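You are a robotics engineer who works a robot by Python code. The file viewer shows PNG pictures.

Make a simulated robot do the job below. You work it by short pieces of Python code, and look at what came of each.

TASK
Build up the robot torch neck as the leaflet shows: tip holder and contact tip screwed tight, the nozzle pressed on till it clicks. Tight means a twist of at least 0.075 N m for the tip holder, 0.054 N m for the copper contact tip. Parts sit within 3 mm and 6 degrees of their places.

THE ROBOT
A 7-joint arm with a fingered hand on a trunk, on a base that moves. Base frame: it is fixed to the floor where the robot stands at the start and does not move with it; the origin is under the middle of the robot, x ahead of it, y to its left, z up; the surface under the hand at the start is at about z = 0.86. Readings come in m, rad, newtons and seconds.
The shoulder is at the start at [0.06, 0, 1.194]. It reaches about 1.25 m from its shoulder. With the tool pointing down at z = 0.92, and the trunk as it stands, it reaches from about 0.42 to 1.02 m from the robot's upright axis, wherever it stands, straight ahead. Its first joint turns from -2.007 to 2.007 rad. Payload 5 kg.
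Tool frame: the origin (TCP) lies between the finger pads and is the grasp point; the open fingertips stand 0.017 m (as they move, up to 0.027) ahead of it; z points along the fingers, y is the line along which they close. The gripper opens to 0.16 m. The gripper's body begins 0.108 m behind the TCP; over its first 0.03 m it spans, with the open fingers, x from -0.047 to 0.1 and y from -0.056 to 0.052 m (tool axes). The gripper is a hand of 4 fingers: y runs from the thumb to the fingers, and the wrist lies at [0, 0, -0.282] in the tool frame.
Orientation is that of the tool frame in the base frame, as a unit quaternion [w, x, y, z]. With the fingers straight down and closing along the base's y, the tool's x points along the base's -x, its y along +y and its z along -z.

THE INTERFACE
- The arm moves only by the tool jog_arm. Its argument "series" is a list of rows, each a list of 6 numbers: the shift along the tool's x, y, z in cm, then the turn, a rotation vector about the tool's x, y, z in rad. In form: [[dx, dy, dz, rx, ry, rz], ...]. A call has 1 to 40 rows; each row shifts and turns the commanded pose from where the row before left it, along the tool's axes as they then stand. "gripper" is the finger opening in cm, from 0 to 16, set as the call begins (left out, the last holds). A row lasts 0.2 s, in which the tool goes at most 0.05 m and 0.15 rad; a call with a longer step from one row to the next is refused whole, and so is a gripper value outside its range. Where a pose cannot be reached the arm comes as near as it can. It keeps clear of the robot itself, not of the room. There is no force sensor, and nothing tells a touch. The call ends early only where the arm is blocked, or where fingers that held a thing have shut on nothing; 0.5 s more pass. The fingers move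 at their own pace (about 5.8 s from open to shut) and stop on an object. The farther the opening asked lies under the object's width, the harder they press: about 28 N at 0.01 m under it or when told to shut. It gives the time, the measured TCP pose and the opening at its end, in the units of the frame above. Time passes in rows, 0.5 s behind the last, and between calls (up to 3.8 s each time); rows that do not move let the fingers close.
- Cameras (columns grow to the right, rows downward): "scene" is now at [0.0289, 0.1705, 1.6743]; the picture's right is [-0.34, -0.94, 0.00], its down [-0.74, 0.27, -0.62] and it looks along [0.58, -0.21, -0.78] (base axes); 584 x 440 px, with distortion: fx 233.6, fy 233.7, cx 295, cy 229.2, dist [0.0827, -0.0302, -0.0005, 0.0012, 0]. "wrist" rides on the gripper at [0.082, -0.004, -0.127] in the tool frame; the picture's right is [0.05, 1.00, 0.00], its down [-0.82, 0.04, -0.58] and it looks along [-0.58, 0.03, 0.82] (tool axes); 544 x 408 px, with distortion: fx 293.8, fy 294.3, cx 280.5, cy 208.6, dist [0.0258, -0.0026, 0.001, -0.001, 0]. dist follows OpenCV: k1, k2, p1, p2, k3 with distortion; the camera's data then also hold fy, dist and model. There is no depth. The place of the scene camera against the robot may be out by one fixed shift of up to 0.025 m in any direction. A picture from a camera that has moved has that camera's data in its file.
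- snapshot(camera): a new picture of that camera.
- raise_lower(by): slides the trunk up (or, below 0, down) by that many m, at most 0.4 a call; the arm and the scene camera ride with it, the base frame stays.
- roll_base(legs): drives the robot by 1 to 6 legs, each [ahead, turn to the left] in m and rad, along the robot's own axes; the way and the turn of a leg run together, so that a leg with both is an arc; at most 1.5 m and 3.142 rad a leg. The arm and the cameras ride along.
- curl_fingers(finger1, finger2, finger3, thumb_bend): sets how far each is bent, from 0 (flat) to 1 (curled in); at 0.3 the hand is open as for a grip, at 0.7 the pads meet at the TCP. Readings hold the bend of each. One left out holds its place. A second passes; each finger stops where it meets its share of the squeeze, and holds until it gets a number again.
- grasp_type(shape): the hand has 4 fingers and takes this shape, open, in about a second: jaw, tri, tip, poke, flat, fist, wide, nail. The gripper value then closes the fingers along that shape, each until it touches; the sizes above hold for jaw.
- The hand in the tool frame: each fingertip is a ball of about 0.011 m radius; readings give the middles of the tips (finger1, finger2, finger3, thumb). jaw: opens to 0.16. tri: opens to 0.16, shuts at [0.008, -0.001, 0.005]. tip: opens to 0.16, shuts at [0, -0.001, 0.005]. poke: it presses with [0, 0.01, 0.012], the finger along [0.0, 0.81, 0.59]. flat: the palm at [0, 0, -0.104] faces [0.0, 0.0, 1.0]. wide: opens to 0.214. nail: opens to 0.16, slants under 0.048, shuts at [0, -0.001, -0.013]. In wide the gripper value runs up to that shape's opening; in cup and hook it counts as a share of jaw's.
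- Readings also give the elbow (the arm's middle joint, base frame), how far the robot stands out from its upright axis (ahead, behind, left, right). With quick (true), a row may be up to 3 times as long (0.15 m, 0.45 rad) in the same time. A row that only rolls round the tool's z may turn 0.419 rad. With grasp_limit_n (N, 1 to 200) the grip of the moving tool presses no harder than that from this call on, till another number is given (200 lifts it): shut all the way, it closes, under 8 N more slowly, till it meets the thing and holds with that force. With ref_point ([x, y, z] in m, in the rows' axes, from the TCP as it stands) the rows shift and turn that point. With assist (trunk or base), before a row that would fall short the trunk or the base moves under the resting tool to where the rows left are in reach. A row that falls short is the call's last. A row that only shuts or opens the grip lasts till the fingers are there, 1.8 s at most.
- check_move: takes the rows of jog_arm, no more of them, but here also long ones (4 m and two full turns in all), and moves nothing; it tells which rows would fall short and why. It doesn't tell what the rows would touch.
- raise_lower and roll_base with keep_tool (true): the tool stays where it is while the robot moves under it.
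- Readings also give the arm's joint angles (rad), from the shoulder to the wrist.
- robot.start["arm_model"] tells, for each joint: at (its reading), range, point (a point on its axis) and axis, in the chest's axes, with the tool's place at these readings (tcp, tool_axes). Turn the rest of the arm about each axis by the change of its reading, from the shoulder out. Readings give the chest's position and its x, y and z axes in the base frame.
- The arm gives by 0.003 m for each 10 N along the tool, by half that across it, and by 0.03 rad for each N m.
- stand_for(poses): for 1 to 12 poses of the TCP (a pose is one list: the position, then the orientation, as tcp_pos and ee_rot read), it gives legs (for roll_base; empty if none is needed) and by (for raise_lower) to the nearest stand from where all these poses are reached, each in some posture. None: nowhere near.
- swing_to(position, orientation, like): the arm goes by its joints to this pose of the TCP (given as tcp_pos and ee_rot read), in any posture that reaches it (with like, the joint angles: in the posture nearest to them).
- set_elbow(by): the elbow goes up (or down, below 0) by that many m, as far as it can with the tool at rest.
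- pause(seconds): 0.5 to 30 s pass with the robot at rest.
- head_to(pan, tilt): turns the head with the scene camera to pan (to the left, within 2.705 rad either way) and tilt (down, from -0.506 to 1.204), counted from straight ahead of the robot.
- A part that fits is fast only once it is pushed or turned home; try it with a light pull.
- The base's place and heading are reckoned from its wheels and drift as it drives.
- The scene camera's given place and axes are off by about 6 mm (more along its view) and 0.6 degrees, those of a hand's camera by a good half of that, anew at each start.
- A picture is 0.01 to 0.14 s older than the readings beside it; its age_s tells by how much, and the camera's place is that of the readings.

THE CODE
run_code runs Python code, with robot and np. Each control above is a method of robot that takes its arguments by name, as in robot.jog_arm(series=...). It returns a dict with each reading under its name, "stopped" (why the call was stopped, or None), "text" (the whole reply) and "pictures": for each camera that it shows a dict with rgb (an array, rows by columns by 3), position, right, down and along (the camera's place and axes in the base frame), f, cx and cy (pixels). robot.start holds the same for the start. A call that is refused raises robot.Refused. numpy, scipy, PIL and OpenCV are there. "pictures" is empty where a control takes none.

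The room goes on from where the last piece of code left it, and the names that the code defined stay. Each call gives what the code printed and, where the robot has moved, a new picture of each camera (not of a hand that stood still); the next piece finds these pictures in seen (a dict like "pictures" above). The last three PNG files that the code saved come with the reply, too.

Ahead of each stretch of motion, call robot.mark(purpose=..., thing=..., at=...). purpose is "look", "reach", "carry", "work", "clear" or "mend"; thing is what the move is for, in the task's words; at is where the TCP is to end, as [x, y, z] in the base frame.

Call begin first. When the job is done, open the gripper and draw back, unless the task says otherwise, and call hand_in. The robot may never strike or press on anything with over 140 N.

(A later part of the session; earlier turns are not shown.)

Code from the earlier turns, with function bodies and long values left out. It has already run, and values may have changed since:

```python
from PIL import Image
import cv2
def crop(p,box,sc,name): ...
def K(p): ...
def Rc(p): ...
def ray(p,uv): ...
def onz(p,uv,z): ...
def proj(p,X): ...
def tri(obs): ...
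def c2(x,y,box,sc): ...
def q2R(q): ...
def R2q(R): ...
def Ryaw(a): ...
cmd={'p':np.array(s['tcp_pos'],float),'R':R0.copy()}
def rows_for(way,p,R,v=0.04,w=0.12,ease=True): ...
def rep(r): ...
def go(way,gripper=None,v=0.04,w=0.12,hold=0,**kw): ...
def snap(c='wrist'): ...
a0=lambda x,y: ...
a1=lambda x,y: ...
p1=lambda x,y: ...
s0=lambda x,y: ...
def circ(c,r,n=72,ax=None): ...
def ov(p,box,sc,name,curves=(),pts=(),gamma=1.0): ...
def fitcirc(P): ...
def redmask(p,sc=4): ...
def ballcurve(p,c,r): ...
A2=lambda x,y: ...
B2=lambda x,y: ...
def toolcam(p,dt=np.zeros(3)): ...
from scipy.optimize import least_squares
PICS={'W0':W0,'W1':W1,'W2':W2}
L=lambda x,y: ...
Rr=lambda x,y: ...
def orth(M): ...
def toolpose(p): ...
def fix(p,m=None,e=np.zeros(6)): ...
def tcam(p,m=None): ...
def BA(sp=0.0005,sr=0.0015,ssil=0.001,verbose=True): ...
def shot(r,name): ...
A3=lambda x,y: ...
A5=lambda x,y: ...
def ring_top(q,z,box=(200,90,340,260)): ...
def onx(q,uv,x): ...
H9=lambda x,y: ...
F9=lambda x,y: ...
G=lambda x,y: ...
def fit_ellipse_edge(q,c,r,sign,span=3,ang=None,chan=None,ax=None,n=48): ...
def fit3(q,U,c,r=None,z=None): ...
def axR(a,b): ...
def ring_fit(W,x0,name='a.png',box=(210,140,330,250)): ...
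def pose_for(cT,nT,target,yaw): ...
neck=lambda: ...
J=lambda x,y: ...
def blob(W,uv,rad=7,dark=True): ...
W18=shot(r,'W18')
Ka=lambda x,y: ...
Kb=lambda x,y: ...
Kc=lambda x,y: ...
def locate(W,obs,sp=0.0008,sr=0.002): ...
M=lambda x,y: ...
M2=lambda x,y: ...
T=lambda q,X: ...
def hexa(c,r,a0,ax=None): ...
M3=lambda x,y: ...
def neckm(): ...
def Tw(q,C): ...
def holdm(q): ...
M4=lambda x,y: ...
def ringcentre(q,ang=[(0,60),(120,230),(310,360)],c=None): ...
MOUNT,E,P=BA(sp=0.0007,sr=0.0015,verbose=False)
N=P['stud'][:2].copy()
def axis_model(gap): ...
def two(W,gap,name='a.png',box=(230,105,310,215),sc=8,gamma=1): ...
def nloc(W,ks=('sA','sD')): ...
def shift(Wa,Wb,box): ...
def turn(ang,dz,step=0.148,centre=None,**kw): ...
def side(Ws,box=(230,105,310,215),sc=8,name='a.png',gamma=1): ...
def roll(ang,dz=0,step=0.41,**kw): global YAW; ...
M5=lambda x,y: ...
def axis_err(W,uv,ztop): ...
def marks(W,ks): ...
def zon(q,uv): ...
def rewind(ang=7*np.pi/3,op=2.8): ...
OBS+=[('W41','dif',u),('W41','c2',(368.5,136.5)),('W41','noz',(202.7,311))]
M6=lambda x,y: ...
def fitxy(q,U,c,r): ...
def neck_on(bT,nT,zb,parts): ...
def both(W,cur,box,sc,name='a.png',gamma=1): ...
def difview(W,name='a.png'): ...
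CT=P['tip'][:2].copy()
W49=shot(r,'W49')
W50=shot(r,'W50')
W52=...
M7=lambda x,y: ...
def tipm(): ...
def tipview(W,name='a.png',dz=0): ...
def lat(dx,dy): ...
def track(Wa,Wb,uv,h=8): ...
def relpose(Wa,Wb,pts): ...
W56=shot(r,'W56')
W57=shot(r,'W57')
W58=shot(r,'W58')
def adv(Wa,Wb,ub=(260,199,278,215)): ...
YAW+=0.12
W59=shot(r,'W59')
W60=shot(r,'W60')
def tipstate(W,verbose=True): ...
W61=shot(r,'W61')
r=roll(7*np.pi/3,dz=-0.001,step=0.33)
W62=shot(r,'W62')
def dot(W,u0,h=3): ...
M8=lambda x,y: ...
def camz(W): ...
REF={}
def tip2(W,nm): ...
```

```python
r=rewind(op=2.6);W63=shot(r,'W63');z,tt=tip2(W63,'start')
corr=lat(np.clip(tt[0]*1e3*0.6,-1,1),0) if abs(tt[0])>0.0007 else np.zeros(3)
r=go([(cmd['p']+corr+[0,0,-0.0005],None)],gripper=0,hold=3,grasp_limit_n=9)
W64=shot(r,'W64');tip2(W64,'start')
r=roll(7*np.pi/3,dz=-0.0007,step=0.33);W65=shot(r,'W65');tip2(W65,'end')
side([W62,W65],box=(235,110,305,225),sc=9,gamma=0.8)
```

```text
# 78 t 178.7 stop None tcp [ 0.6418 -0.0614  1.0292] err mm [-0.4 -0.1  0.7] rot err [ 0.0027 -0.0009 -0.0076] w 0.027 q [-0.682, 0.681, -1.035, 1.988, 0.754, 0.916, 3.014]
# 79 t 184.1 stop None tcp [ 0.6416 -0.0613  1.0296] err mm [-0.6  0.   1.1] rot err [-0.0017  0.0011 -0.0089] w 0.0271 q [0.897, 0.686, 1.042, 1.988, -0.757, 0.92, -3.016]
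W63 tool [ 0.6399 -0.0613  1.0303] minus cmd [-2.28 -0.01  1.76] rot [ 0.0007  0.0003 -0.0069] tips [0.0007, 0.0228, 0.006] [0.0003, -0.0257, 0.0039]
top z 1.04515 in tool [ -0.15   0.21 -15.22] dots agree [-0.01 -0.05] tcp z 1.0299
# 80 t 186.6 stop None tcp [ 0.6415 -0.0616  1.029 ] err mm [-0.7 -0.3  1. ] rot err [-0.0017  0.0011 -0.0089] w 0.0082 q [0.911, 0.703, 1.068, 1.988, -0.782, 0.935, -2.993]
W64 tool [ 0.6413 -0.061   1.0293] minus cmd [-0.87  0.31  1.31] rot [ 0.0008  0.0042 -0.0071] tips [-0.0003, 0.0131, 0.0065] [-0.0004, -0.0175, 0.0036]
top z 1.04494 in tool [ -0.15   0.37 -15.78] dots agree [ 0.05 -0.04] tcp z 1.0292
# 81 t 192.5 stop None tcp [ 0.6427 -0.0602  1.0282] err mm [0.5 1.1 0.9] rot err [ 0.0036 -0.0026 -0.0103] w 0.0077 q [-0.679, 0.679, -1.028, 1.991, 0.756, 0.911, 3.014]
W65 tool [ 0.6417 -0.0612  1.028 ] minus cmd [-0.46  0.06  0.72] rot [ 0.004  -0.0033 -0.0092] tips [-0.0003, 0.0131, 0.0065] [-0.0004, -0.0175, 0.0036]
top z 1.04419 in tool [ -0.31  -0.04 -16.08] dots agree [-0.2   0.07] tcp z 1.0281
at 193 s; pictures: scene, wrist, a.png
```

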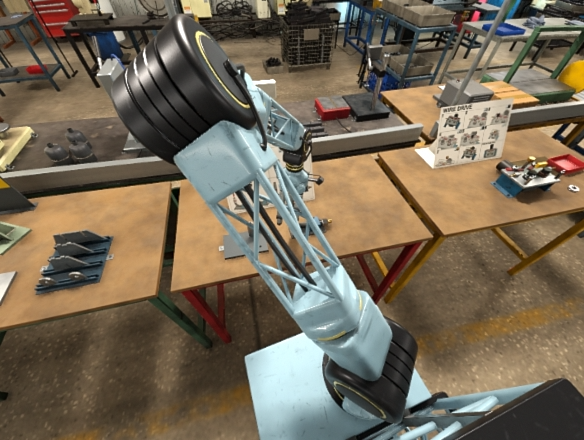

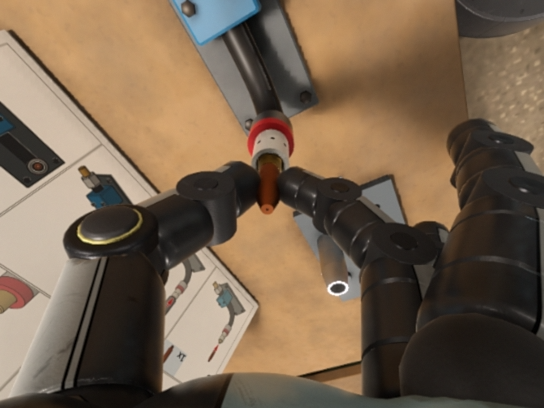

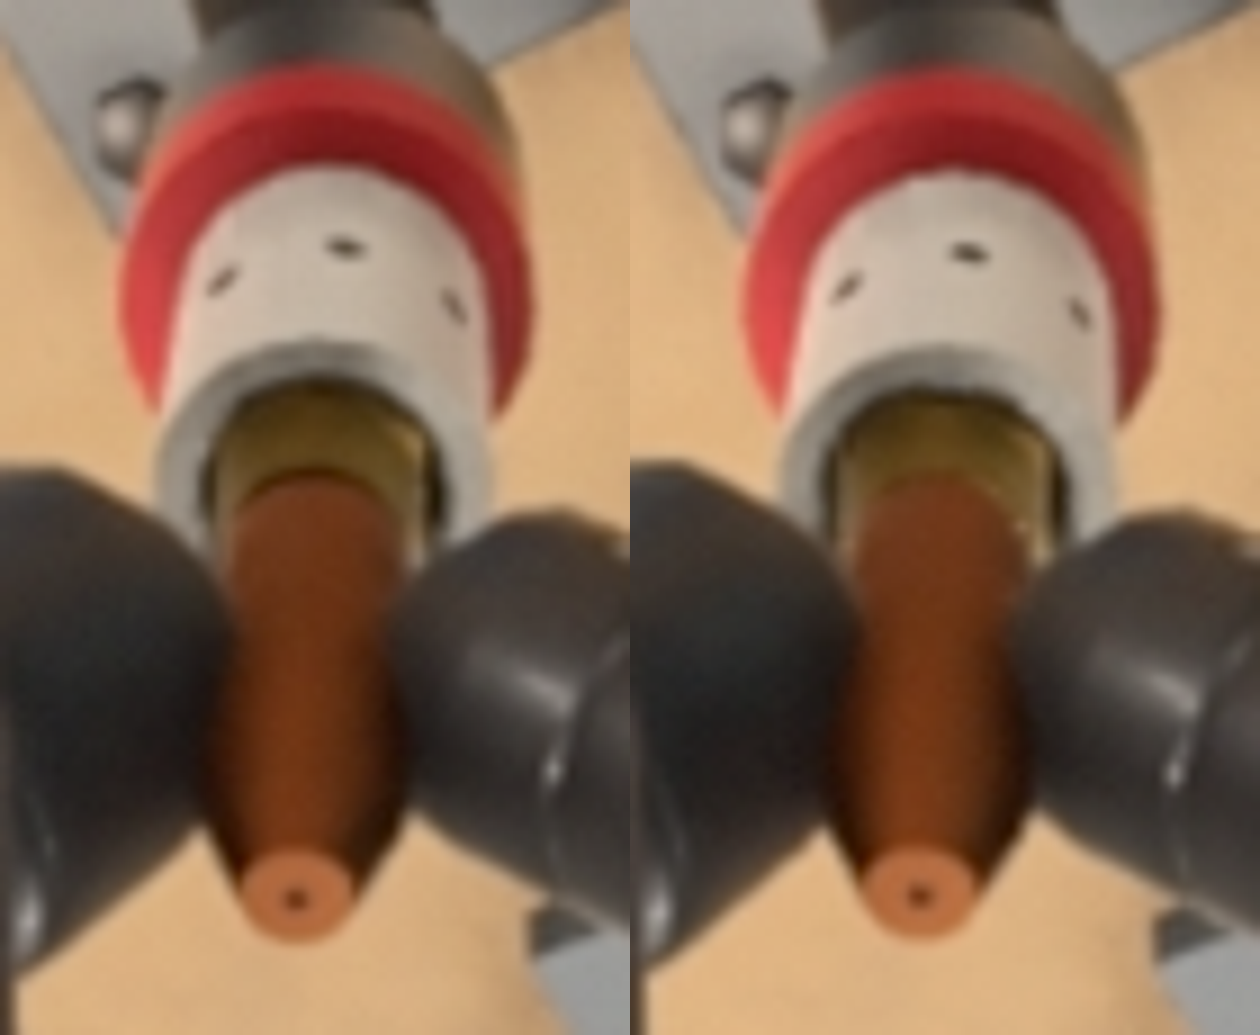

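```python
r=rewind(2*np.pi,op=2.6);W66=shot(r,'W66');z,tt=tip2(W66,'end')
corr=lat(np.clip(tt[0]*1e3*0.6,-1,1),0) if abs(tt[0])>0.0007 else np.zeros(3)
r=go([(cmd['p']+corr+[0,0,-0.0005],None)],gripper=0,hold=3,grasp_limit_n=9)
W67=shot(r,'W67');tip2(W67,'end')
r=roll(4.2,step=0.3);W68=shot(r,'W68')
side([W67,W68],box=(235,110,305,225),sc=9,gamma=0.8)
```

```text
# 82 t 194.2 stop None tcp [ 0.6428 -0.06    1.028 ] err mm [0.6 1.3 0.7] rot err [ 0.0036 -0.0026 -0.0085] w 0.0266 q [-0.677, 0.681, -1.028, 1.99, 0.754, 0.911, 3.014]
# 83 t 198.4 stop None tcp [ 0.6428 -0.0603  1.0281] err mm [0.6 1.  0.8] rot err [-0.0001  0.0045 -0.0014] w 0.0266 q [0.436, 0.464, 0.408, 1.988, -0.269, 0.745, -2.388]
W66 tool [ 0.6412 -0.0613  1.0274] minus cmd [-0.97  0.01  0.12] rot [-0.0021  0.0031 -0.002 ] tips [-0.0002, 0.0224, 0.006] [-0.0003, -0.0257, 0.0033]
top z 1.04411 in tool [ -0.06  -0.04 -16.36] dots agree [-0.12 -0.04] tcp z 1.0278
# 84 t 200.3 stop None tcp [ 0.6408 -0.0617  1.0273] err mm [-1.4 -0.4  0.5] rot err [-0.0001  0.0045 -0.0085] w 0.0087 q [0.435, 0.466, 0.407, 1.988, -0.269, 0.745, -2.384]
W67 tool [ 0.6424 -0.0614  1.027 ] minus cmd [ 0.24 -0.12  0.23] rot [-0.001   0.0024 -0.0082] tips [-0.0002, 0.0106, 0.0058] [-0.0004, -0.0166, 0.0029]
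top z 1.04393 in tool [ -0.48  -0.29 -16.76] dots agree [-0.24 -0.06] tcp z 1.0272
# 85 t 204.0 stop None tcp [ 0.6407 -0.062   1.0273] err mm [-1.5 -0.7  0.5] rot err [ 0.0038 -0.0042 -0.0125] w 0.0086 q [-0.361, 0.496, -0.579, 1.995, 0.393, 0.757, 1.237]
W68 tool [ 0.6401 -0.0617  1.0276] minus cmd [-2.11 -0.39  0.84] rot [ 0.0021 -0.0032 -0.0139] tips [-0.0001, 0.0135, 0.0066] [-0.0006, -0.0157, 0.0025]
at 204 s; pictures: scene, wrist, a.png
```

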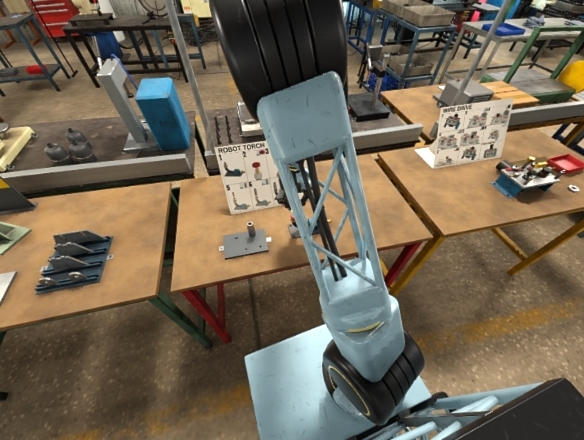

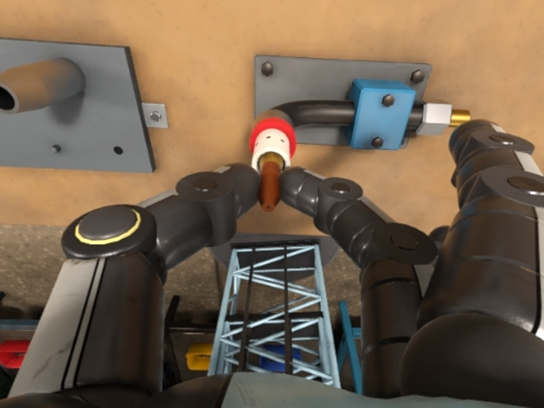

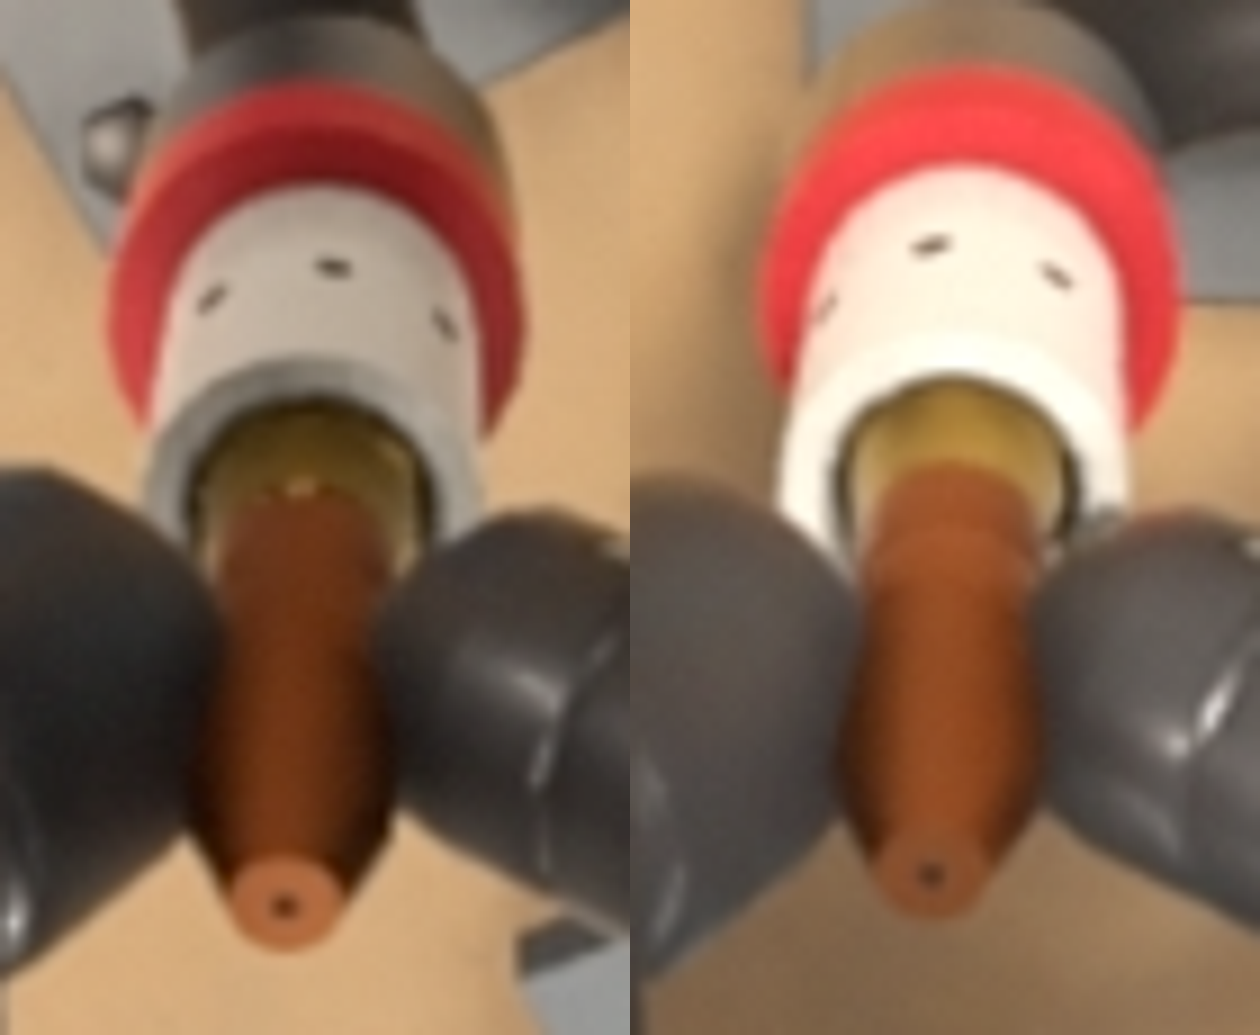

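```python
r=roll(YAW-(2.0-2*np.pi),step=0.17,gripper=0,grasp_limit_n=13);W69=shot(r,'W69');tip2(W69,'start')
side([W64,W69],box=(235,110,305,225),sc=9,gamma=0.8)
```

```text
# 86 t 206.0 stop None tcp [ 0.6396 -0.0606  1.0271] err mm [-2.6  0.7  0.3] rot err [ 0.0011  0.0017 -0.0034] w 0.0076 q [-0.543, 0.576, -0.82, 1.991, 0.574, 0.824, 2.112]
W69 tool [ 0.6403 -0.0601  1.0277] minus cmd [-1.88  1.23  0.95] rot [ 0.0035  0.0024 -0.0039] tips [0.0002, 0.0118, 0.006] [-0.0006, -0.0157, 0.0025]
top z 1.04263 in tool [  1.22   0.01 -15.21] dots agree [ 0.   -0.05] tcp z 1.0274
at 206 s; pictures: scene, wrist, a.png
```

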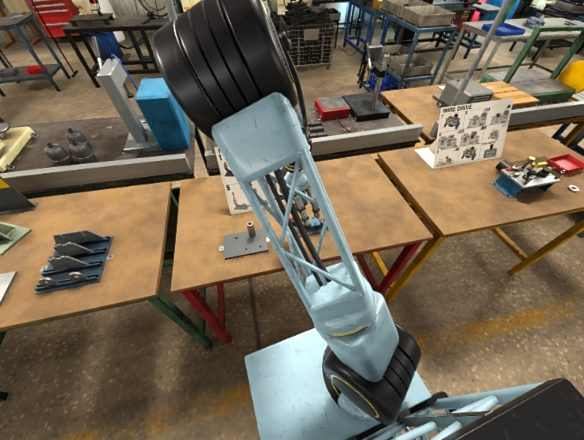

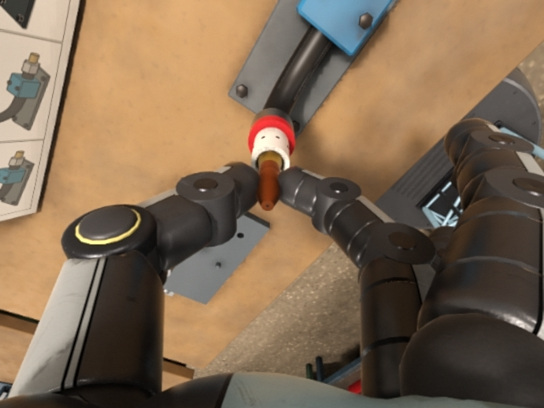

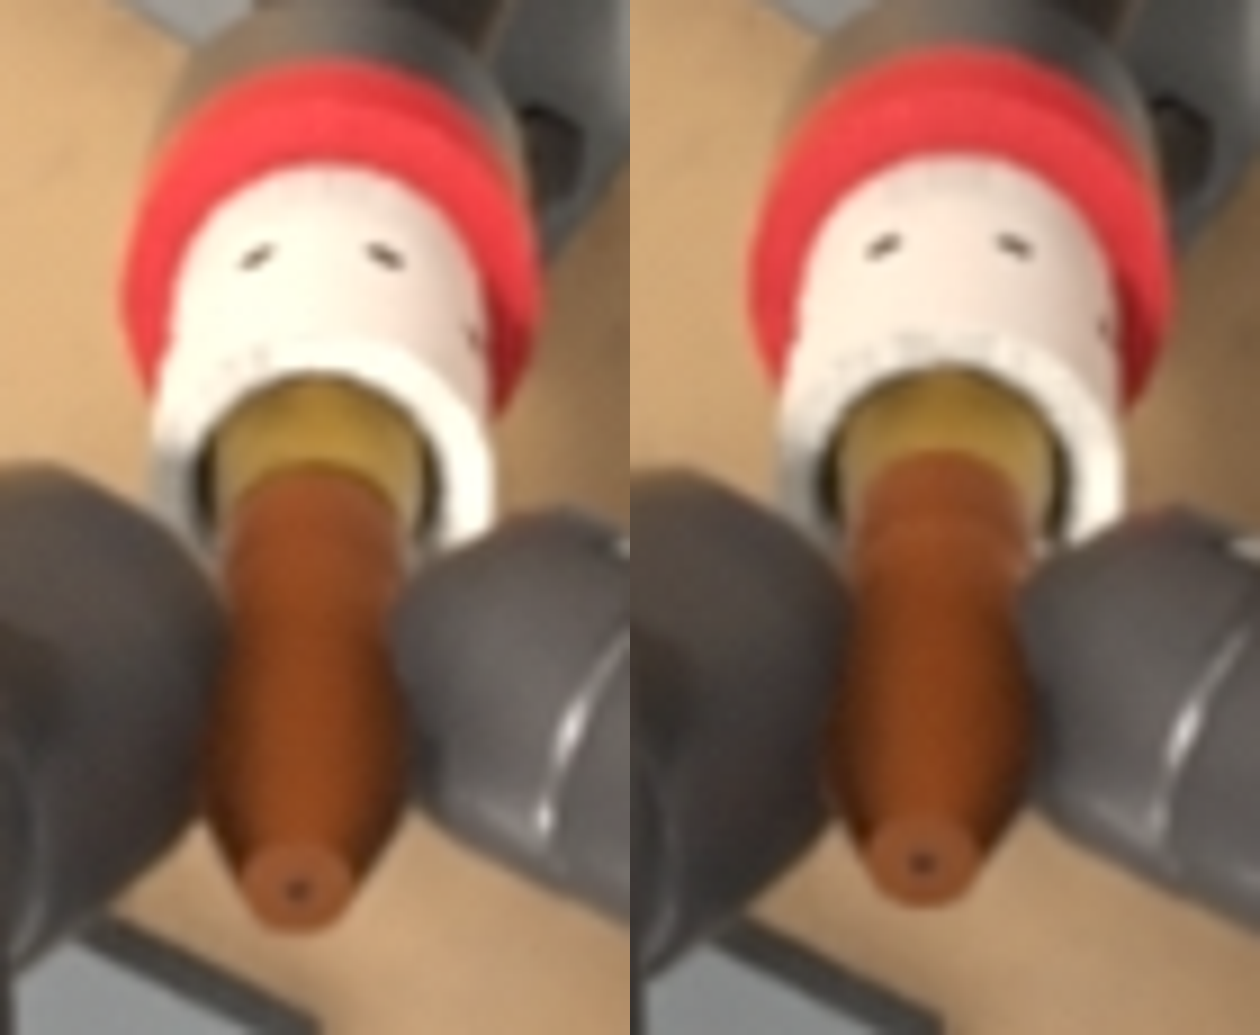

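```python
from scipy.ndimage import map_coordinates,gaussian_filter1d
def shoulder(W,nm):
    e=camz(W);q=fix(W,MOUNT,e)
    offs=[onz(q,dot(W,proj(q,X),4.5),0.983)-X for X in REF[nm]];e[:2]-=np.mean(offs,0)[:2];q=fix(W,MOUNT,e)
    a0=np.arctan2(*(q['position'][:2]-N)[::-1]);zs=np.arange(0.985,1.02,0.00005);img=W['rgb'].astype(np.float32);pr=[]
    for a in a0+np.linspace(-0.7,0.7,15):
        U=proj(q,np.c_[np.full(len(zs),N[0]+0.0058*np.cos(a)),np.full(len(zs),N[1]+0.0058*np.sin(a)),zs])
        pr.append([map_coordinates(img[...,c],[U[:,1],U[:,0]],order=3) for c in range(3)])
    pr=np.mean(pr,0);h=pr[1]/pr[0]
    hi=np.median(h[(zs>0.998)&(zs<1.002)]);lo=np.median(h[(zs>1.013)&(zs<1.016)])
    k=np.where((zs>1.001)&(h<(hi+lo)/2))[0][0];return zs[k],zs,h,pr
import matplotlib;matplotlib.use('Agg');import matplotlib.pyplot as plt
fig,ax=plt.subplots(2,1,figsize=(11,9))
for W,nm,t in ((W56,'start',0),(W58,'start',1),(W60,'start',1.17),(W61,'start',1.17),(W63,'start',2.33),(W64,'start',2.33),(W69,'start',4.33),(W59,'end',1.17),(W62,'end',2.33),(W65,'end',3.5),(W66,'end',3.5),(W67,'end',3.5)):
    z,zs,h,pr=shoulder(W,nm);print(nm,t,round(z,5));ax[int(nm=='end')].plot(zs,h,label=str(t))
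for a in ax:a.legend();a.grid();a.set_xlim(0.998,1.016);a.set_ylim(0.4,0.9)
plt.savefig('a.png')
```

```text
Traceback (most recent call last):
  File "code76", line 13, in <module>
    import matplotlib;matplotlib.use('Agg');import matplotlib.pyplot as plt
    ^^^^^^^^^^^^^^^^^
ModuleNotFoundError: No module named 'matplotlib'
at 206 s; pictures: none, as the robot has not moved
```

```python
for W,nm,t in ((W56,'start',0),(W58,'start',1),(W60,'start',1.17),(W61,'start',1.17),(W63,'start',2.33),(W64,'start',2.33),(W69,'start',4.33),(W59,'end',1.17),(W62,'end',2.33),(W65,'end',3.5),(W66,'end',3.5),(W67,'end',3.5)):
    z,zs,h,pr=shoulder(W,nm);print(nm,t,round(z,5))
def tip3(Wref,W,nm):
    e=camz(Wref);q=fix(Wref,MOUNT,e);offs=[onz(q,dot(Wref,proj(q,X),4.5),0.983)-X for X in REF[nm]];e[:2]-=np.mean(offs,0)[:2];qa=fix(Wref,MOUNT,e)
    pts=[P[k] for k in (('sA','sD','c4','c3','peg') if nm=='start' else ('sB','sC','c4','noz'))]+([np.r_[CT,0.87],onz(qa,(230,95),0.866),onz(qa,(353,56),0.905)] if nm=='start' else [onz(qa,(319,101),0.866),onz(qa,(199,43),0.905),onz(qa,(258,306),0.86)])
    X=[];U=[];qb=fix(W)
    for Xw in pts:
        u=proj(qa,Xw)
        try: sft,cc=track(Wref,W,u,9)
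        except Exception: continue
        if cc>0.95: X.append(Xw);U.append(u+sft)
    for Xw in REF[nm]*2: X.append(Xw);U.append(proj(qa,Xw)+dot(W,proj(qb,Xw),4.5)-dot(Wref,proj(qa,Xw),4.5))
    f=lambda d:np.r_[((proj(fix(Wref,MOUNT,e+d),X)-U)/0.1).ravel(),d[3:]/0.004]
    so=least_squares(f,np.zeros(6),x_scale=1e-3,loss='soft_l1');q=fix(Wref,MOUNT,e+so.x)
    Xt=zon(q,dot(W,proj(q,[*N,1.0445]),3.5));print(len(X),'res',round(np.abs(so.fun[:-3]).max()*.1,2),'tcp z %.4f top z %.5f'%(q['t'][2],Xt[2]),np.round(T(q,Xt)*1e3,2))
for W in (W60,W61,W63,W64,W69): tip3(W64,W,'start')
for W in (W62,W65,W66,W67): tip3(W65,W,'end')
```

```text
start 0 1.0072
start 1 1.00725
start 1.17 1.0077
start 1.17 1.00695
start 2.33 1.0065
start 2.33 1.0064
start 4.33 1.00545
end 1.17 1.0066
end 2.33 1.0062
end 3.5 1.0068
end 3.5 1.00665
end 3.5 1.007
11 res 0.2 tcp z 1.0304 top z 1.04627 [ -0.95   0.04 -15.87]
11 res 0.23 tcp z 1.0306 top z 1.04643 [  0.07  -0.06 -15.84]
11 res 0.19 tcp z 1.0299 top z 1.04496 [ -0.24   0.21 -15.08]
12 res 0.11 tcp z 1.0291 top z 1.04491 [ -0.14   0.37 -15.8 ]
12 res 0.56 tcp z 1.0272 top z 1.04263 [  1.36   0.02 -15.42]
10 res 0.19 tcp z 1.0289 top z 1.04545 [ -0.16   0.28 -16.57]
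10 res 0.05 tcp z 1.0281 top z 1.04418 [ -0.3   -0.04 -16.1 ]
10 res 0.39 tcp z 1.0281 top z 1.04420 [ -0.26  -0.04 -16.07]
10 res 0.52 tcp z 1.0275 top z 1.04417 [ -0.57  -0.3  -16.63]
at 206 s; pictures: none, as the robot has not moved
```

```python
a=YAW-(2.0-7*np.pi/3)
r=go([(cmd['p']+lat(1.0,0)+[0,0,-0.0003],None),(cmd['p']+lat(1.0,0)+[0,0,-0.0003],Ryaw(YAW-a))],w=0.135,gripper=0,grasp_limit_n=16);YAW-=a
W70=shot(r,'W70');tip2(W70,'end');tip3(W65,W70,'end')
side([W65,W70],box=(235,110,305,225),sc=9,gamma=0.8)
```

```text
# 87 t 208.2 stop None tcp [ 0.6425 -0.0598  1.0283] err mm [-0.1  2.4  1.8] rot err [ 0.0062  0.001  -0.0014] w 0.009 q [-0.717, 0.731, -1.1, 1.988, 0.824, 0.958, 2.951]
W70 tool [ 0.6428 -0.0604  1.0288] minus cmd [0.23 1.85 2.26] rot [ 0.0087 -0.0012 -0.003 ] tips [0.0002, 0.0118, 0.006] [-0.0006, -0.0157, 0.0025]
top z 1.04374 in tool [  0.09  -0.08 -15.21] dots agree [0.01 0.02] tcp z 1.0285
10 res 0.27 tcp z 1.0274 top z 1.04337 [  0.6   -0.07 -15.94]
at 208 s; pictures: scene, wrist, a.png
```

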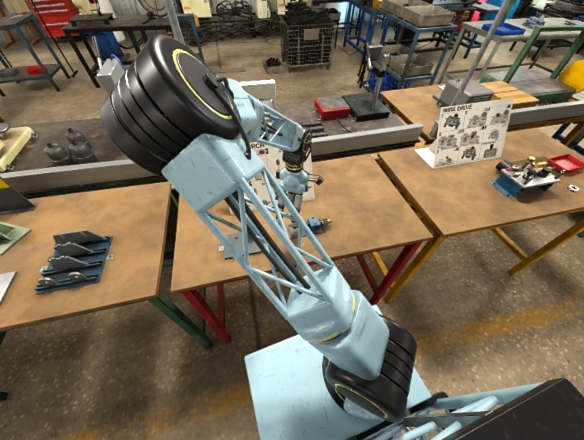

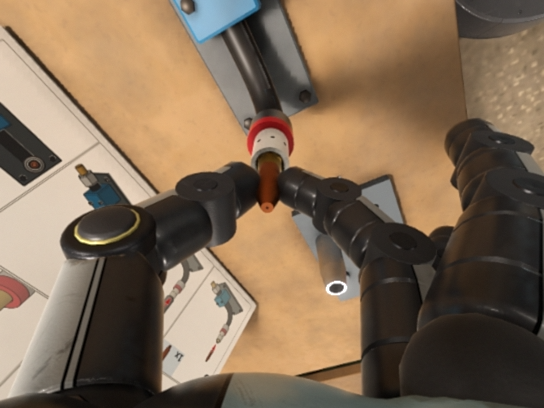

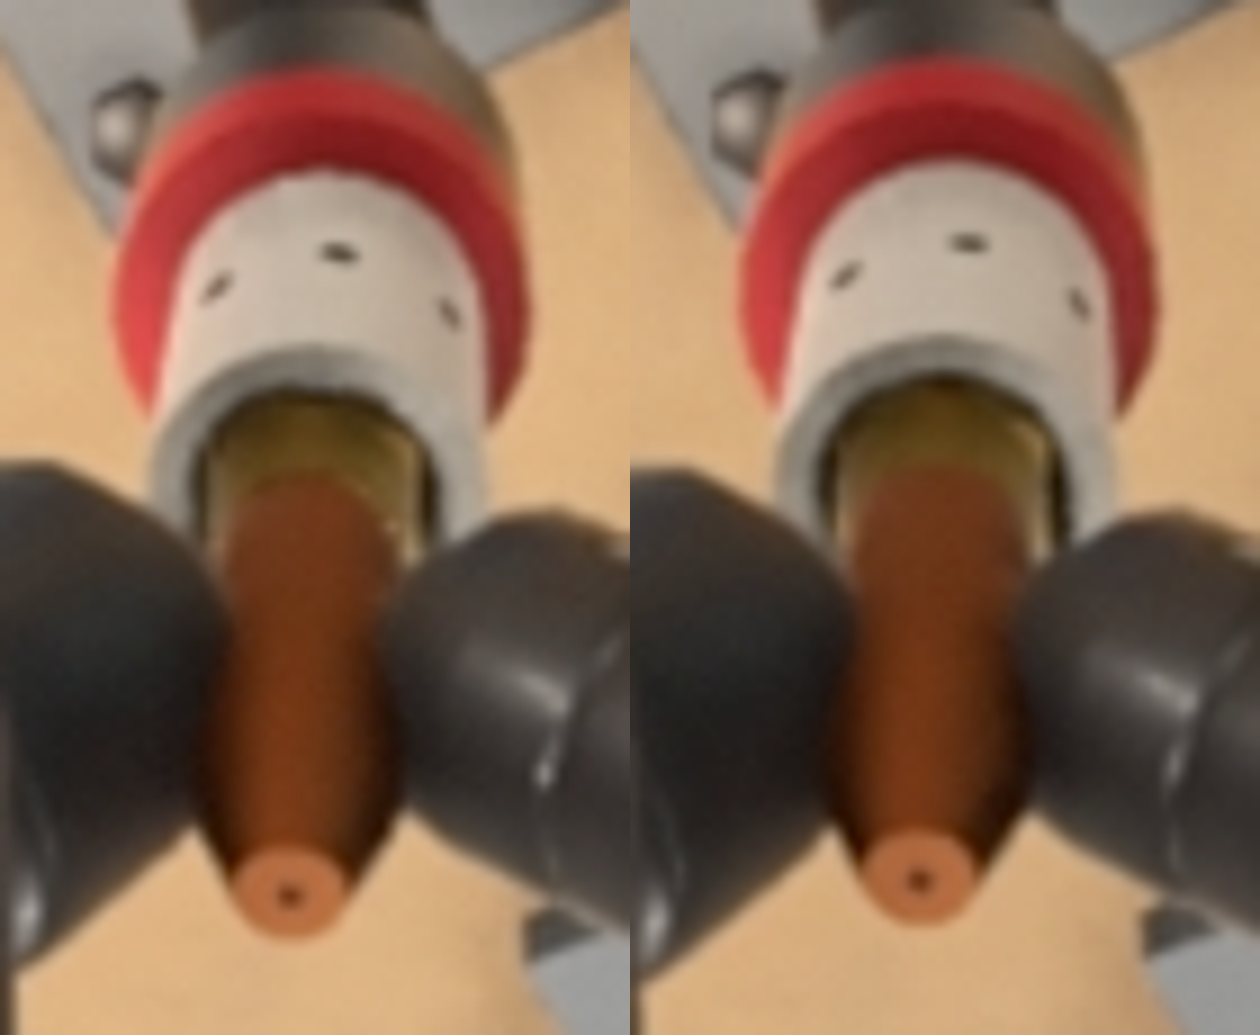

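```python
def avg(W,n=8):
    V=dict(W);V['rgb']=np.mean([snap()['rgb'] for _ in range(n)]+[W['rgb']],0).round().astype(np.uint8);return V
W70a=avg(W70);tip3(W65,W70a,'end')
ims=[]
for W in (W52,W64,W65,W66,W67,W68,W69,W70a):
    g=np.log(W['rgb'][155:220,252:284,0].astype(np.float32)+5);g=cv2.GaussianBlur(g,(0,0),0.5,sigmaY=2);hp=g-cv2.GaussianBlur(g,(0,0),1.5)
    ims.append(cv2.resize(np.clip(128+hp*3000,0,255).astype(np.uint8),None,fx=6,fy=8,interpolation=cv2.INTER_CUBIC))
Image.fromarray(np.hstack(ims)).save('a.png')
```

```text
10 res 0.28 tcp z 1.0274 top z 1.04334 [  0.58  -0.07 -15.92]
at 208 s; pictures: a.png
```

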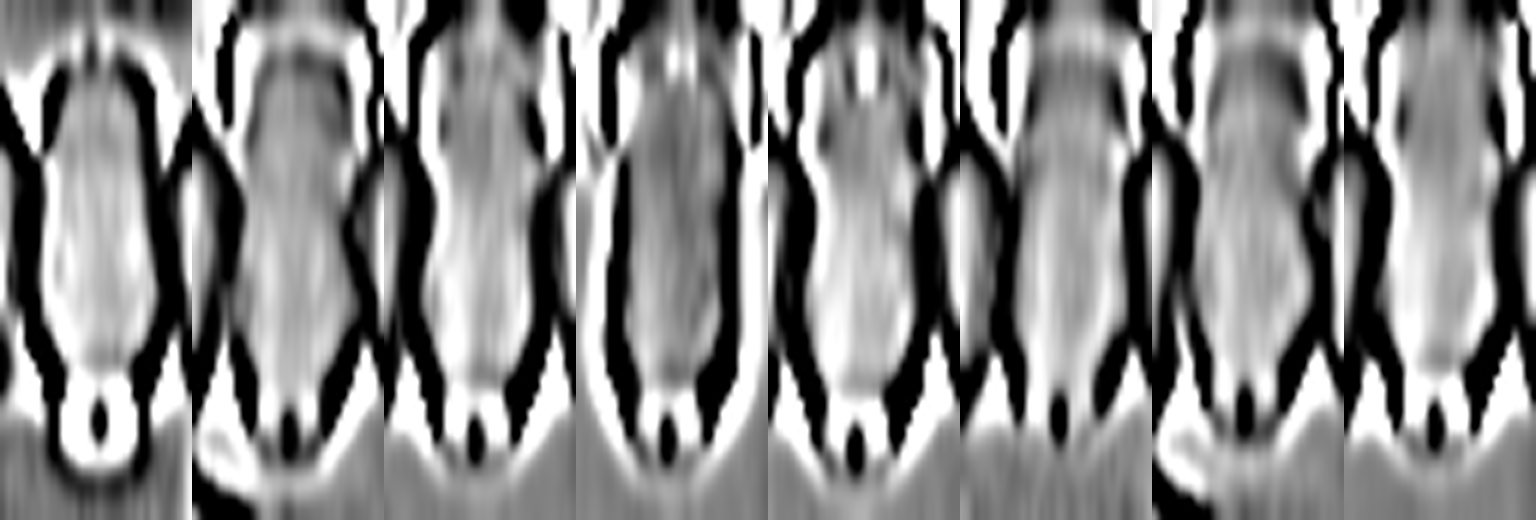

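```python
r=go([(cmd['p']+[-0.0003,0.0006,-0.0004],None)],gripper=2.4,hold=3);W71=avg(shot(r,'W71'));tip3(W65,W71,'end')
r=roll(-2.5);W72=shot(r,'W72')
q=fix(W72,MOUNT,camz(W72));u=dot(W72,proj(q,[*N,1.043]),4);tt=T(q,onz(q,u,1.043));print('top in tool',tt)
corr=lat(np.clip(tt[0]*1e3*0.6,-1,1),0) if abs(tt[0])>0.0008 else np.zeros(3)
r=go([(cmd['p']+corr,None)],gripper=0,hold=3,grasp_limit_n=13)
r=roll(2.0,step=0.22);W73=shot(r,'W73')
q=fix(W73,MOUNT,camz(W73));u=dot(W73,proj(q,[*N,1.043]),5);print('top in tool',T(q,onz(q,u,1.043)))
side([W72,W73],box=(235,110,305,225),sc=9,gamma=0.8)
```

```text
# 88 t 210.0 stop None tcp [ 0.6414 -0.0609  1.0275] err mm [-0.9  0.7  1.4] rot err [ 0.0054 -0.0017 -0.0014] w 0.0257 q [-0.737, 0.759, -1.136, 1.99, 0.857, 0.979, 2.923]
W71 tool [ 0.6408 -0.0606  1.0268] minus cmd [-1.52  1.05  0.73] rot [ 0.0058 -0.0005 -0.0036] tips [-0.0006, 0.0217, 0.0062] [0.0003, -0.0245, 0.0044]
10 res 0.32 tcp z 1.0273 top z 1.04355 [ -0.74   0.16 -16.23]
# 89 t 212.0 stop None tcp [ 0.6418 -0.061   1.0277] err mm [-0.5  0.6  1.6] rot err [-0.0053 -0.0049 -0.002 ] w 0.0257 q [-0.353, 0.492, -0.562, 1.993, 0.37, 0.752, 0.833]
W72 tool [ 0.6417 -0.0623  1.0283] minus cmd [-0.65 -0.68  2.25] rot [-0.0064 -0.0031 -0.0002] tips [-0.0006, 0.0217, 0.0062] [0.0003, -0.0245, 0.0044]
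top in tool [-0.0005  0.0009 -0.015 ]
# 90 t 214.3 stop None tcp [ 0.6415 -0.0616  1.027 ] err mm [-0.8  0.   0.9] rot err [-0.0053 -0.0049 -0.0059] w 0.0108 q [-0.353, 0.494, -0.562, 1.993, 0.372, 0.75, 0.836]
# 91 t 216.9 stop None tcp [ 0.6421 -0.0584  1.0258] err mm [-0.2  3.2 -0.3] rot err [ 0.0053 -0.006  -0.0136] w 0.0109 q [-0.681, 0.681, -1.028, 1.993, 0.763, 0.906, 2.513]
W73 tool [ 0.6438 -0.0574  1.027 ] minus cmd [1.44 4.23 0.94] rot [ 0.0061 -0.0057 -0.0135] tips [0.0005, 0.0125, 0.0056] [-0.0002, -0.0159, 0.0031]
top in tool [ 0.0032  0.0005 -0.0166]
at 217 s; pictures: scene, wrist, a.png
```

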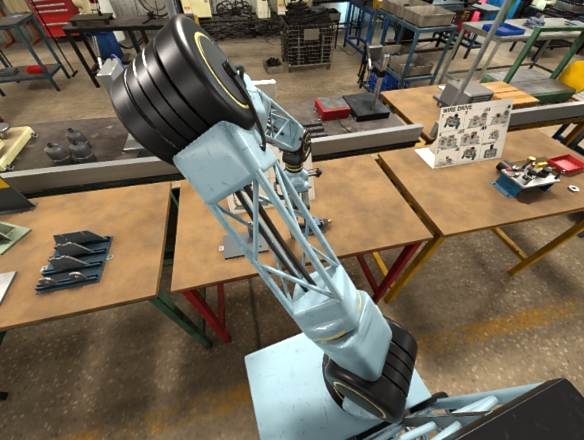

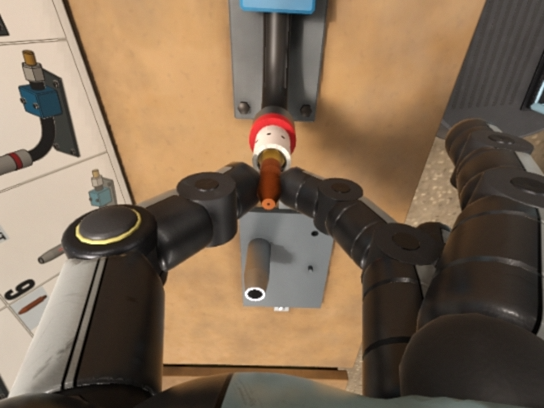

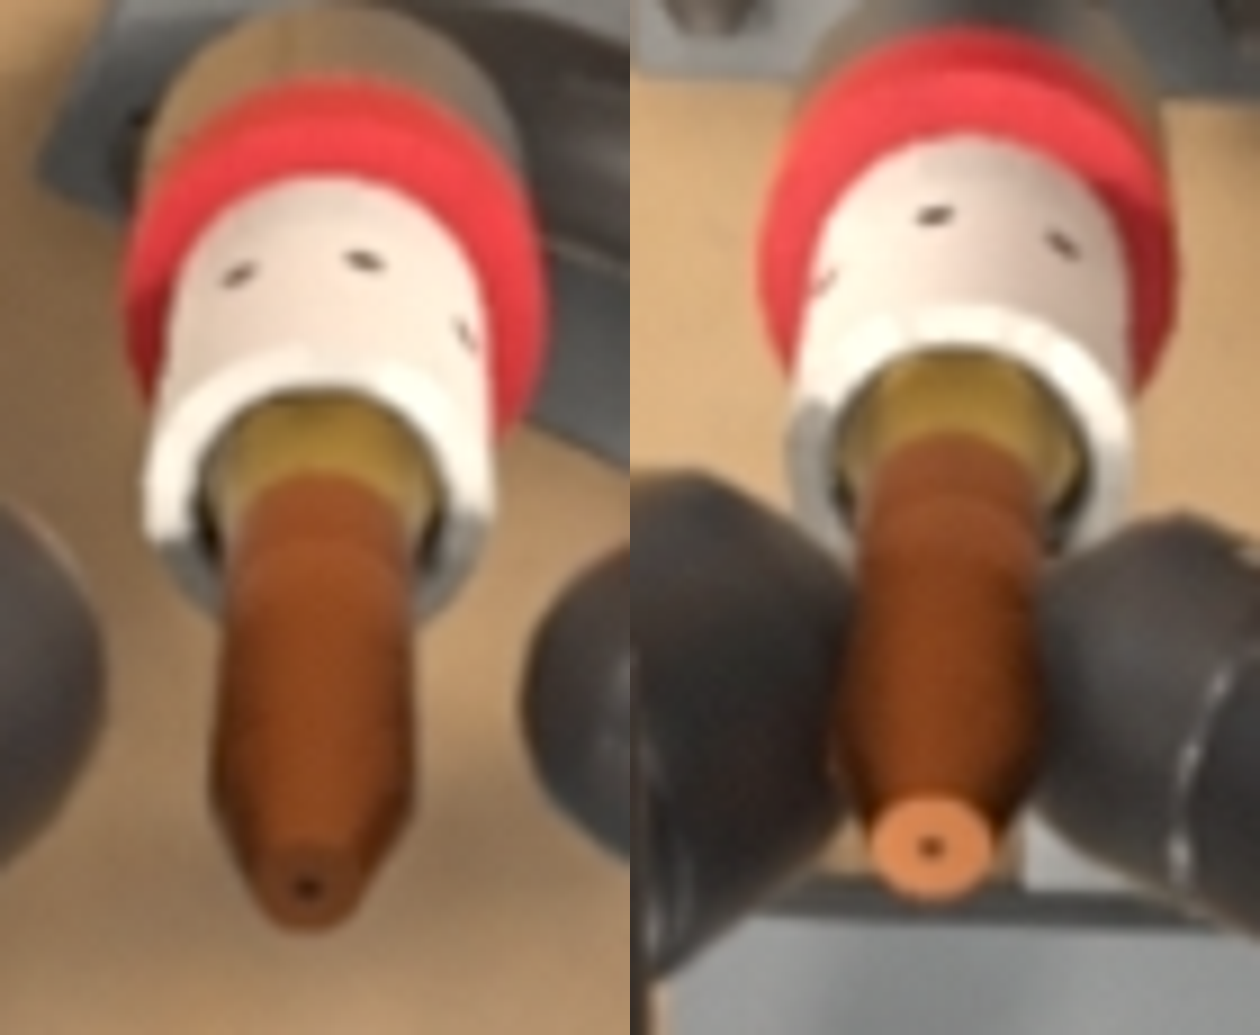

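```python
r=go([(cmd['p']+lat(2.0,0),Ryaw(YAW-0.1)),(cmd['p']+lat(2.0,0),Ryaw(YAW-0.5))],w=0.101,gripper=0,grasp_limit_n=21);sh_=lat(2.0,0);YAW-=0.5
W74=shot(r,'W74')
robot.mark(purpose='clear',thing='copper contact tip',at=[0.6424,-0.0617,1.075])
r=go([(cmd['p']-sh_*0.6,None)],gripper=4.2,hold=3);W75=avg(shot(r,'W75'));tip3(W65,W75,'end');tip3(W71,W71,'end');tip3(W71,W75,'end')
side([W74,W75],box=(235,110,305,225),sc=9,gamma=0.8)
```

```text
# 92 t 218.2 stop None tcp [ 0.6431 -0.0604  1.0279] err mm [1.  3.2 1.8] rot err [ 0.0018  0.0009 -0.0041] w 0.0089 q [-0.737, 0.757, -1.134, 1.988, 0.852, 0.979, 2.93]
W74 tool [ 0.6428 -0.0608  1.028 ] minus cmd [0.68 2.8  1.86] rot [ 0.0031 -0.0011 -0.0035] tips [0.0005, 0.0125, 0.0056] [-0.0005, -0.0156, 0.0026]
# 93 t 219.5 stop None tcp [ 0.6425 -0.0623  1.0278] err mm [0.3 0.1 1.7] rot err [ 0.0018  0.0009 -0.0031] w 0.0389 q [-0.735, 0.757, -1.134, 1.99, 0.852, 0.976, 2.93]
W75 tool [ 0.641  -0.062   1.0278] minus cmd [-1.23  0.41  1.73] rot [ 0.0015 -0.0006 -0.0035] tips [-0.0002, 0.0295, 0.0054] [-0.0003, -0.0313, 0.0041]
9 res 0.35 tcp z 1.0266 top z 1.04349 [ -1.22   0.41 -16.86]
10 res 0.04 tcp z 1.0271 top z 1.04344 [ -0.7    0.17 -16.29]
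9 res 0.11 tcp z 1.0264 top z 1.04333 [ -1.13   0.41 -16.98]
at 219 s; pictures: scene, wrist, a.png
```

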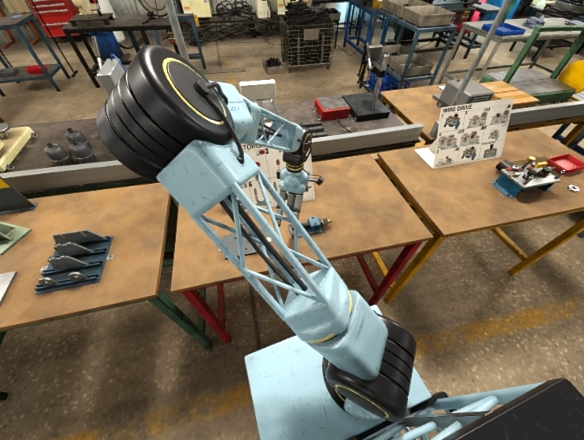

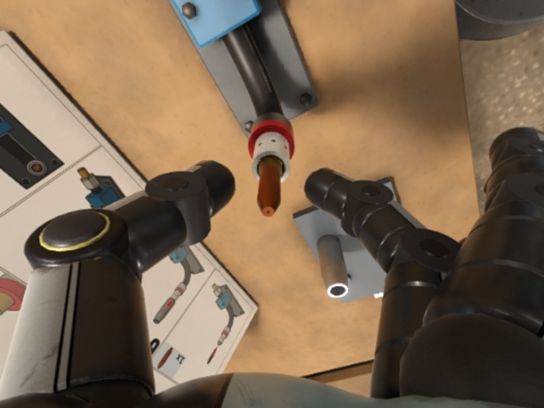

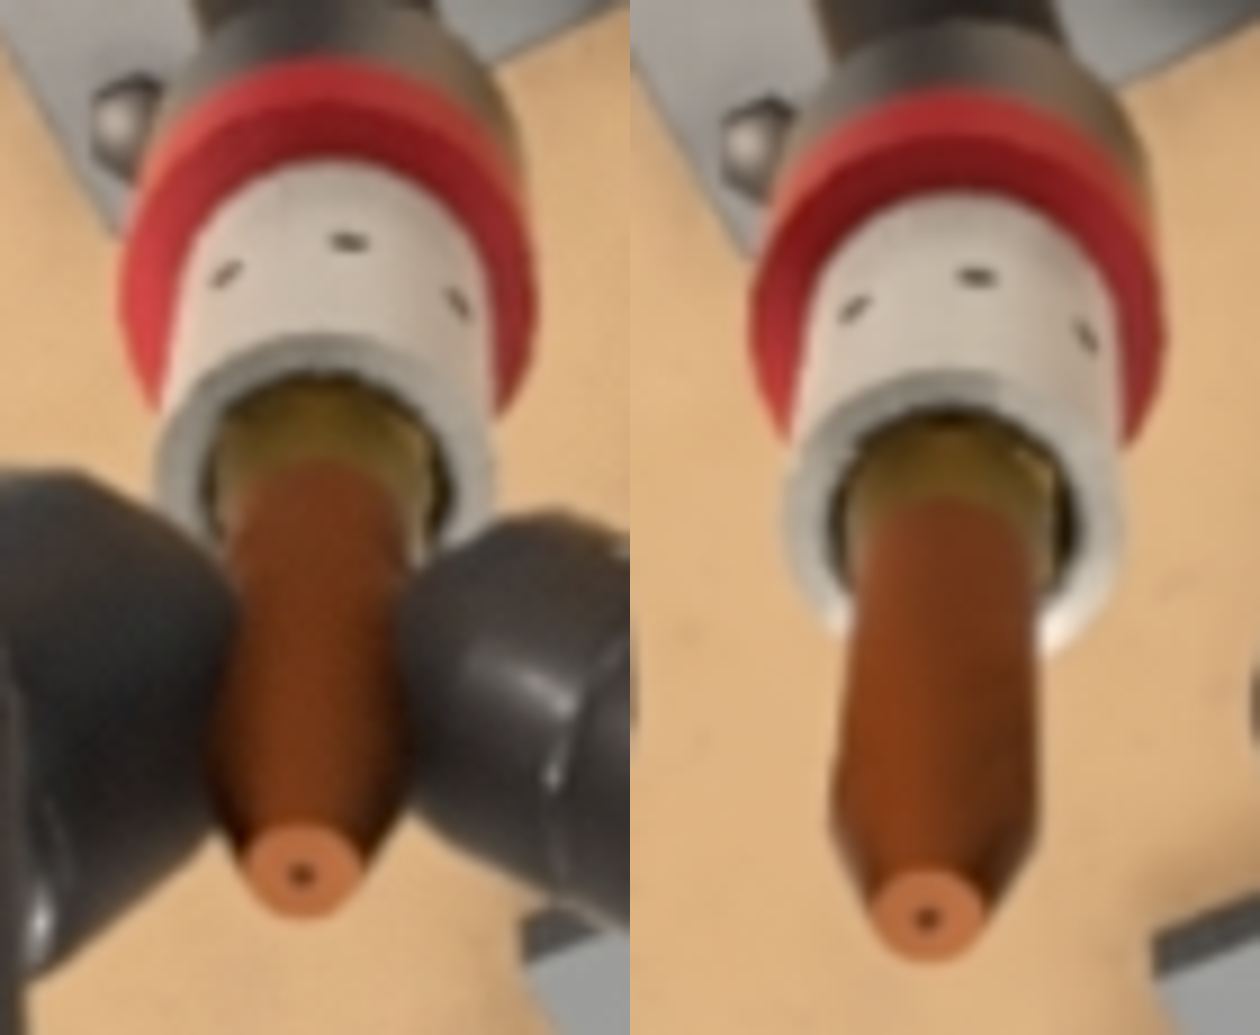

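```python
PICS.update(W49=W49,W50=W50)
OBS+=[('W49',k,u) for k,u in dict(tip=c2(453,502,(225,120),10),noz=tuple(blob(W49,(202,295.7),15)),c2=(290.5,307)).items()]+[('W50','tip',M7(295,582))]
_,E2,P2=BA(sp=0.0007,sr=0.0015,verbose=False);print(_,MOUNT,P2['noz'],P['noz'])
NZ=P['noz'][:2].copy();zt=P['noz'][2]
prof=lambda:[circ([*NZ,zt],0.011),circ([*NZ,0.8703],0.015),circ([*NZ,0.922],0.015)]
a=ov(fix(W18,MOUNT,E['W18']),(425,125,525,215),7,None,prof());b=ov(fix(W49,_,E2['W49']),(165,200,255,320),5.25,None,prof())
Image.fromarray(np.hstack([a,b])).save('a.png')
ov(fix(W68),(0,45,100,125),9,'b.png',prof());
```

```text
[-0.0026  0.0067 -0.0033 -0.0011  0.0073  0.0029] [-0.0029  0.0068 -0.003  -0.0005  0.0078  0.0035] [0.6791 0.1206 0.9474] [0.6796 0.1204 0.9468]
at 219 s; pictures: a.png, b.png
```

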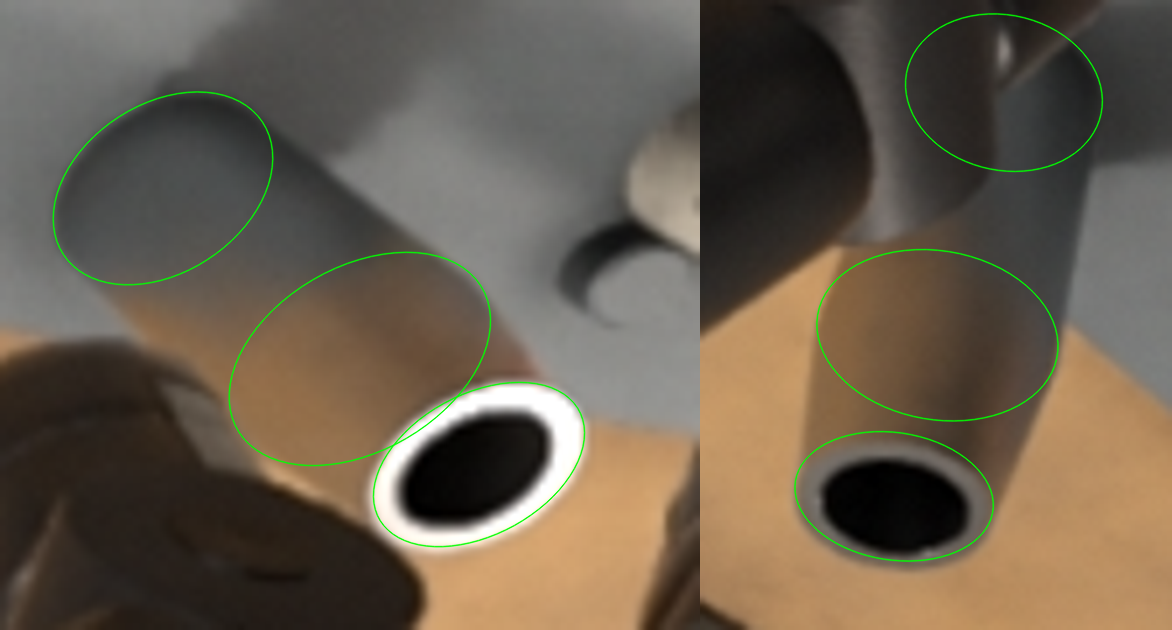

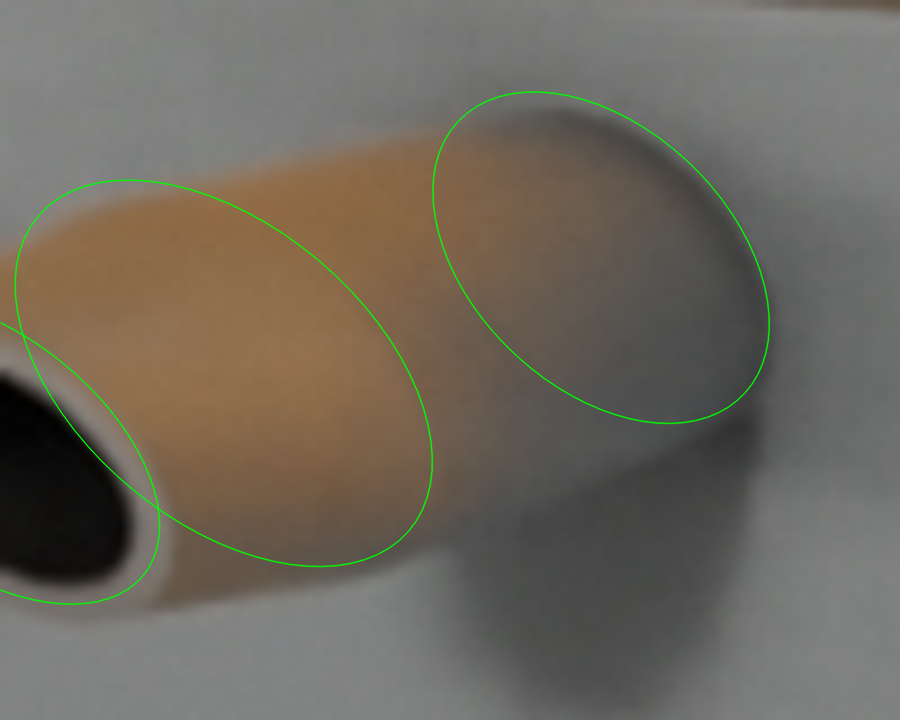

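```python
NZ=np.array([0.6793,0.1205]);P['noz']=np.r_[NZ,0.9471]
robot.mark(purpose='reach',thing='nozzle',at=[0.6793,0.1205,0.92])
r=go([(cmd['p']+[0,0,0.046],Ryaw(-4.9),0.016,0.145),([0.65,-0.02,1.074],Ryaw(-4.45),0.03,0.149),([0.675,0.10,1.03],Ryaw(-3.3),0.03,0.145),([*NZ,0.995],Ryaw(-2.9),0.02,0.14),([*NZ,0.972],Ryaw(-2.8),0.01)],gripper=4.4);YAW=-2.8
W76=shot(r,'W76');q=fix(W76)
ov(q,(215,95,325,205),9,'a.png',prof(),gamma=0.8);
```

```text
# 94 t 224.2 stop None tcp [0.6806 0.1205 0.9728] err mm [1.3 0.  0.8] rot err [ 0.0066 -0.0029 -0.01  ] w 0.0457 q [-0.581, 0.639, -0.506, 1.888, 0.456, 0.728, 1.049]
W76 tool [0.6798 0.1209 0.9735] minus cmd [0.55 0.43 1.51] rot [ 0.0041 -0.0021 -0.007 ] tips [0.0, 0.0332, 0.0056] [0.0007, -0.0346, 0.0035]
at 224 s; pictures: scene, wrist, a.png
```

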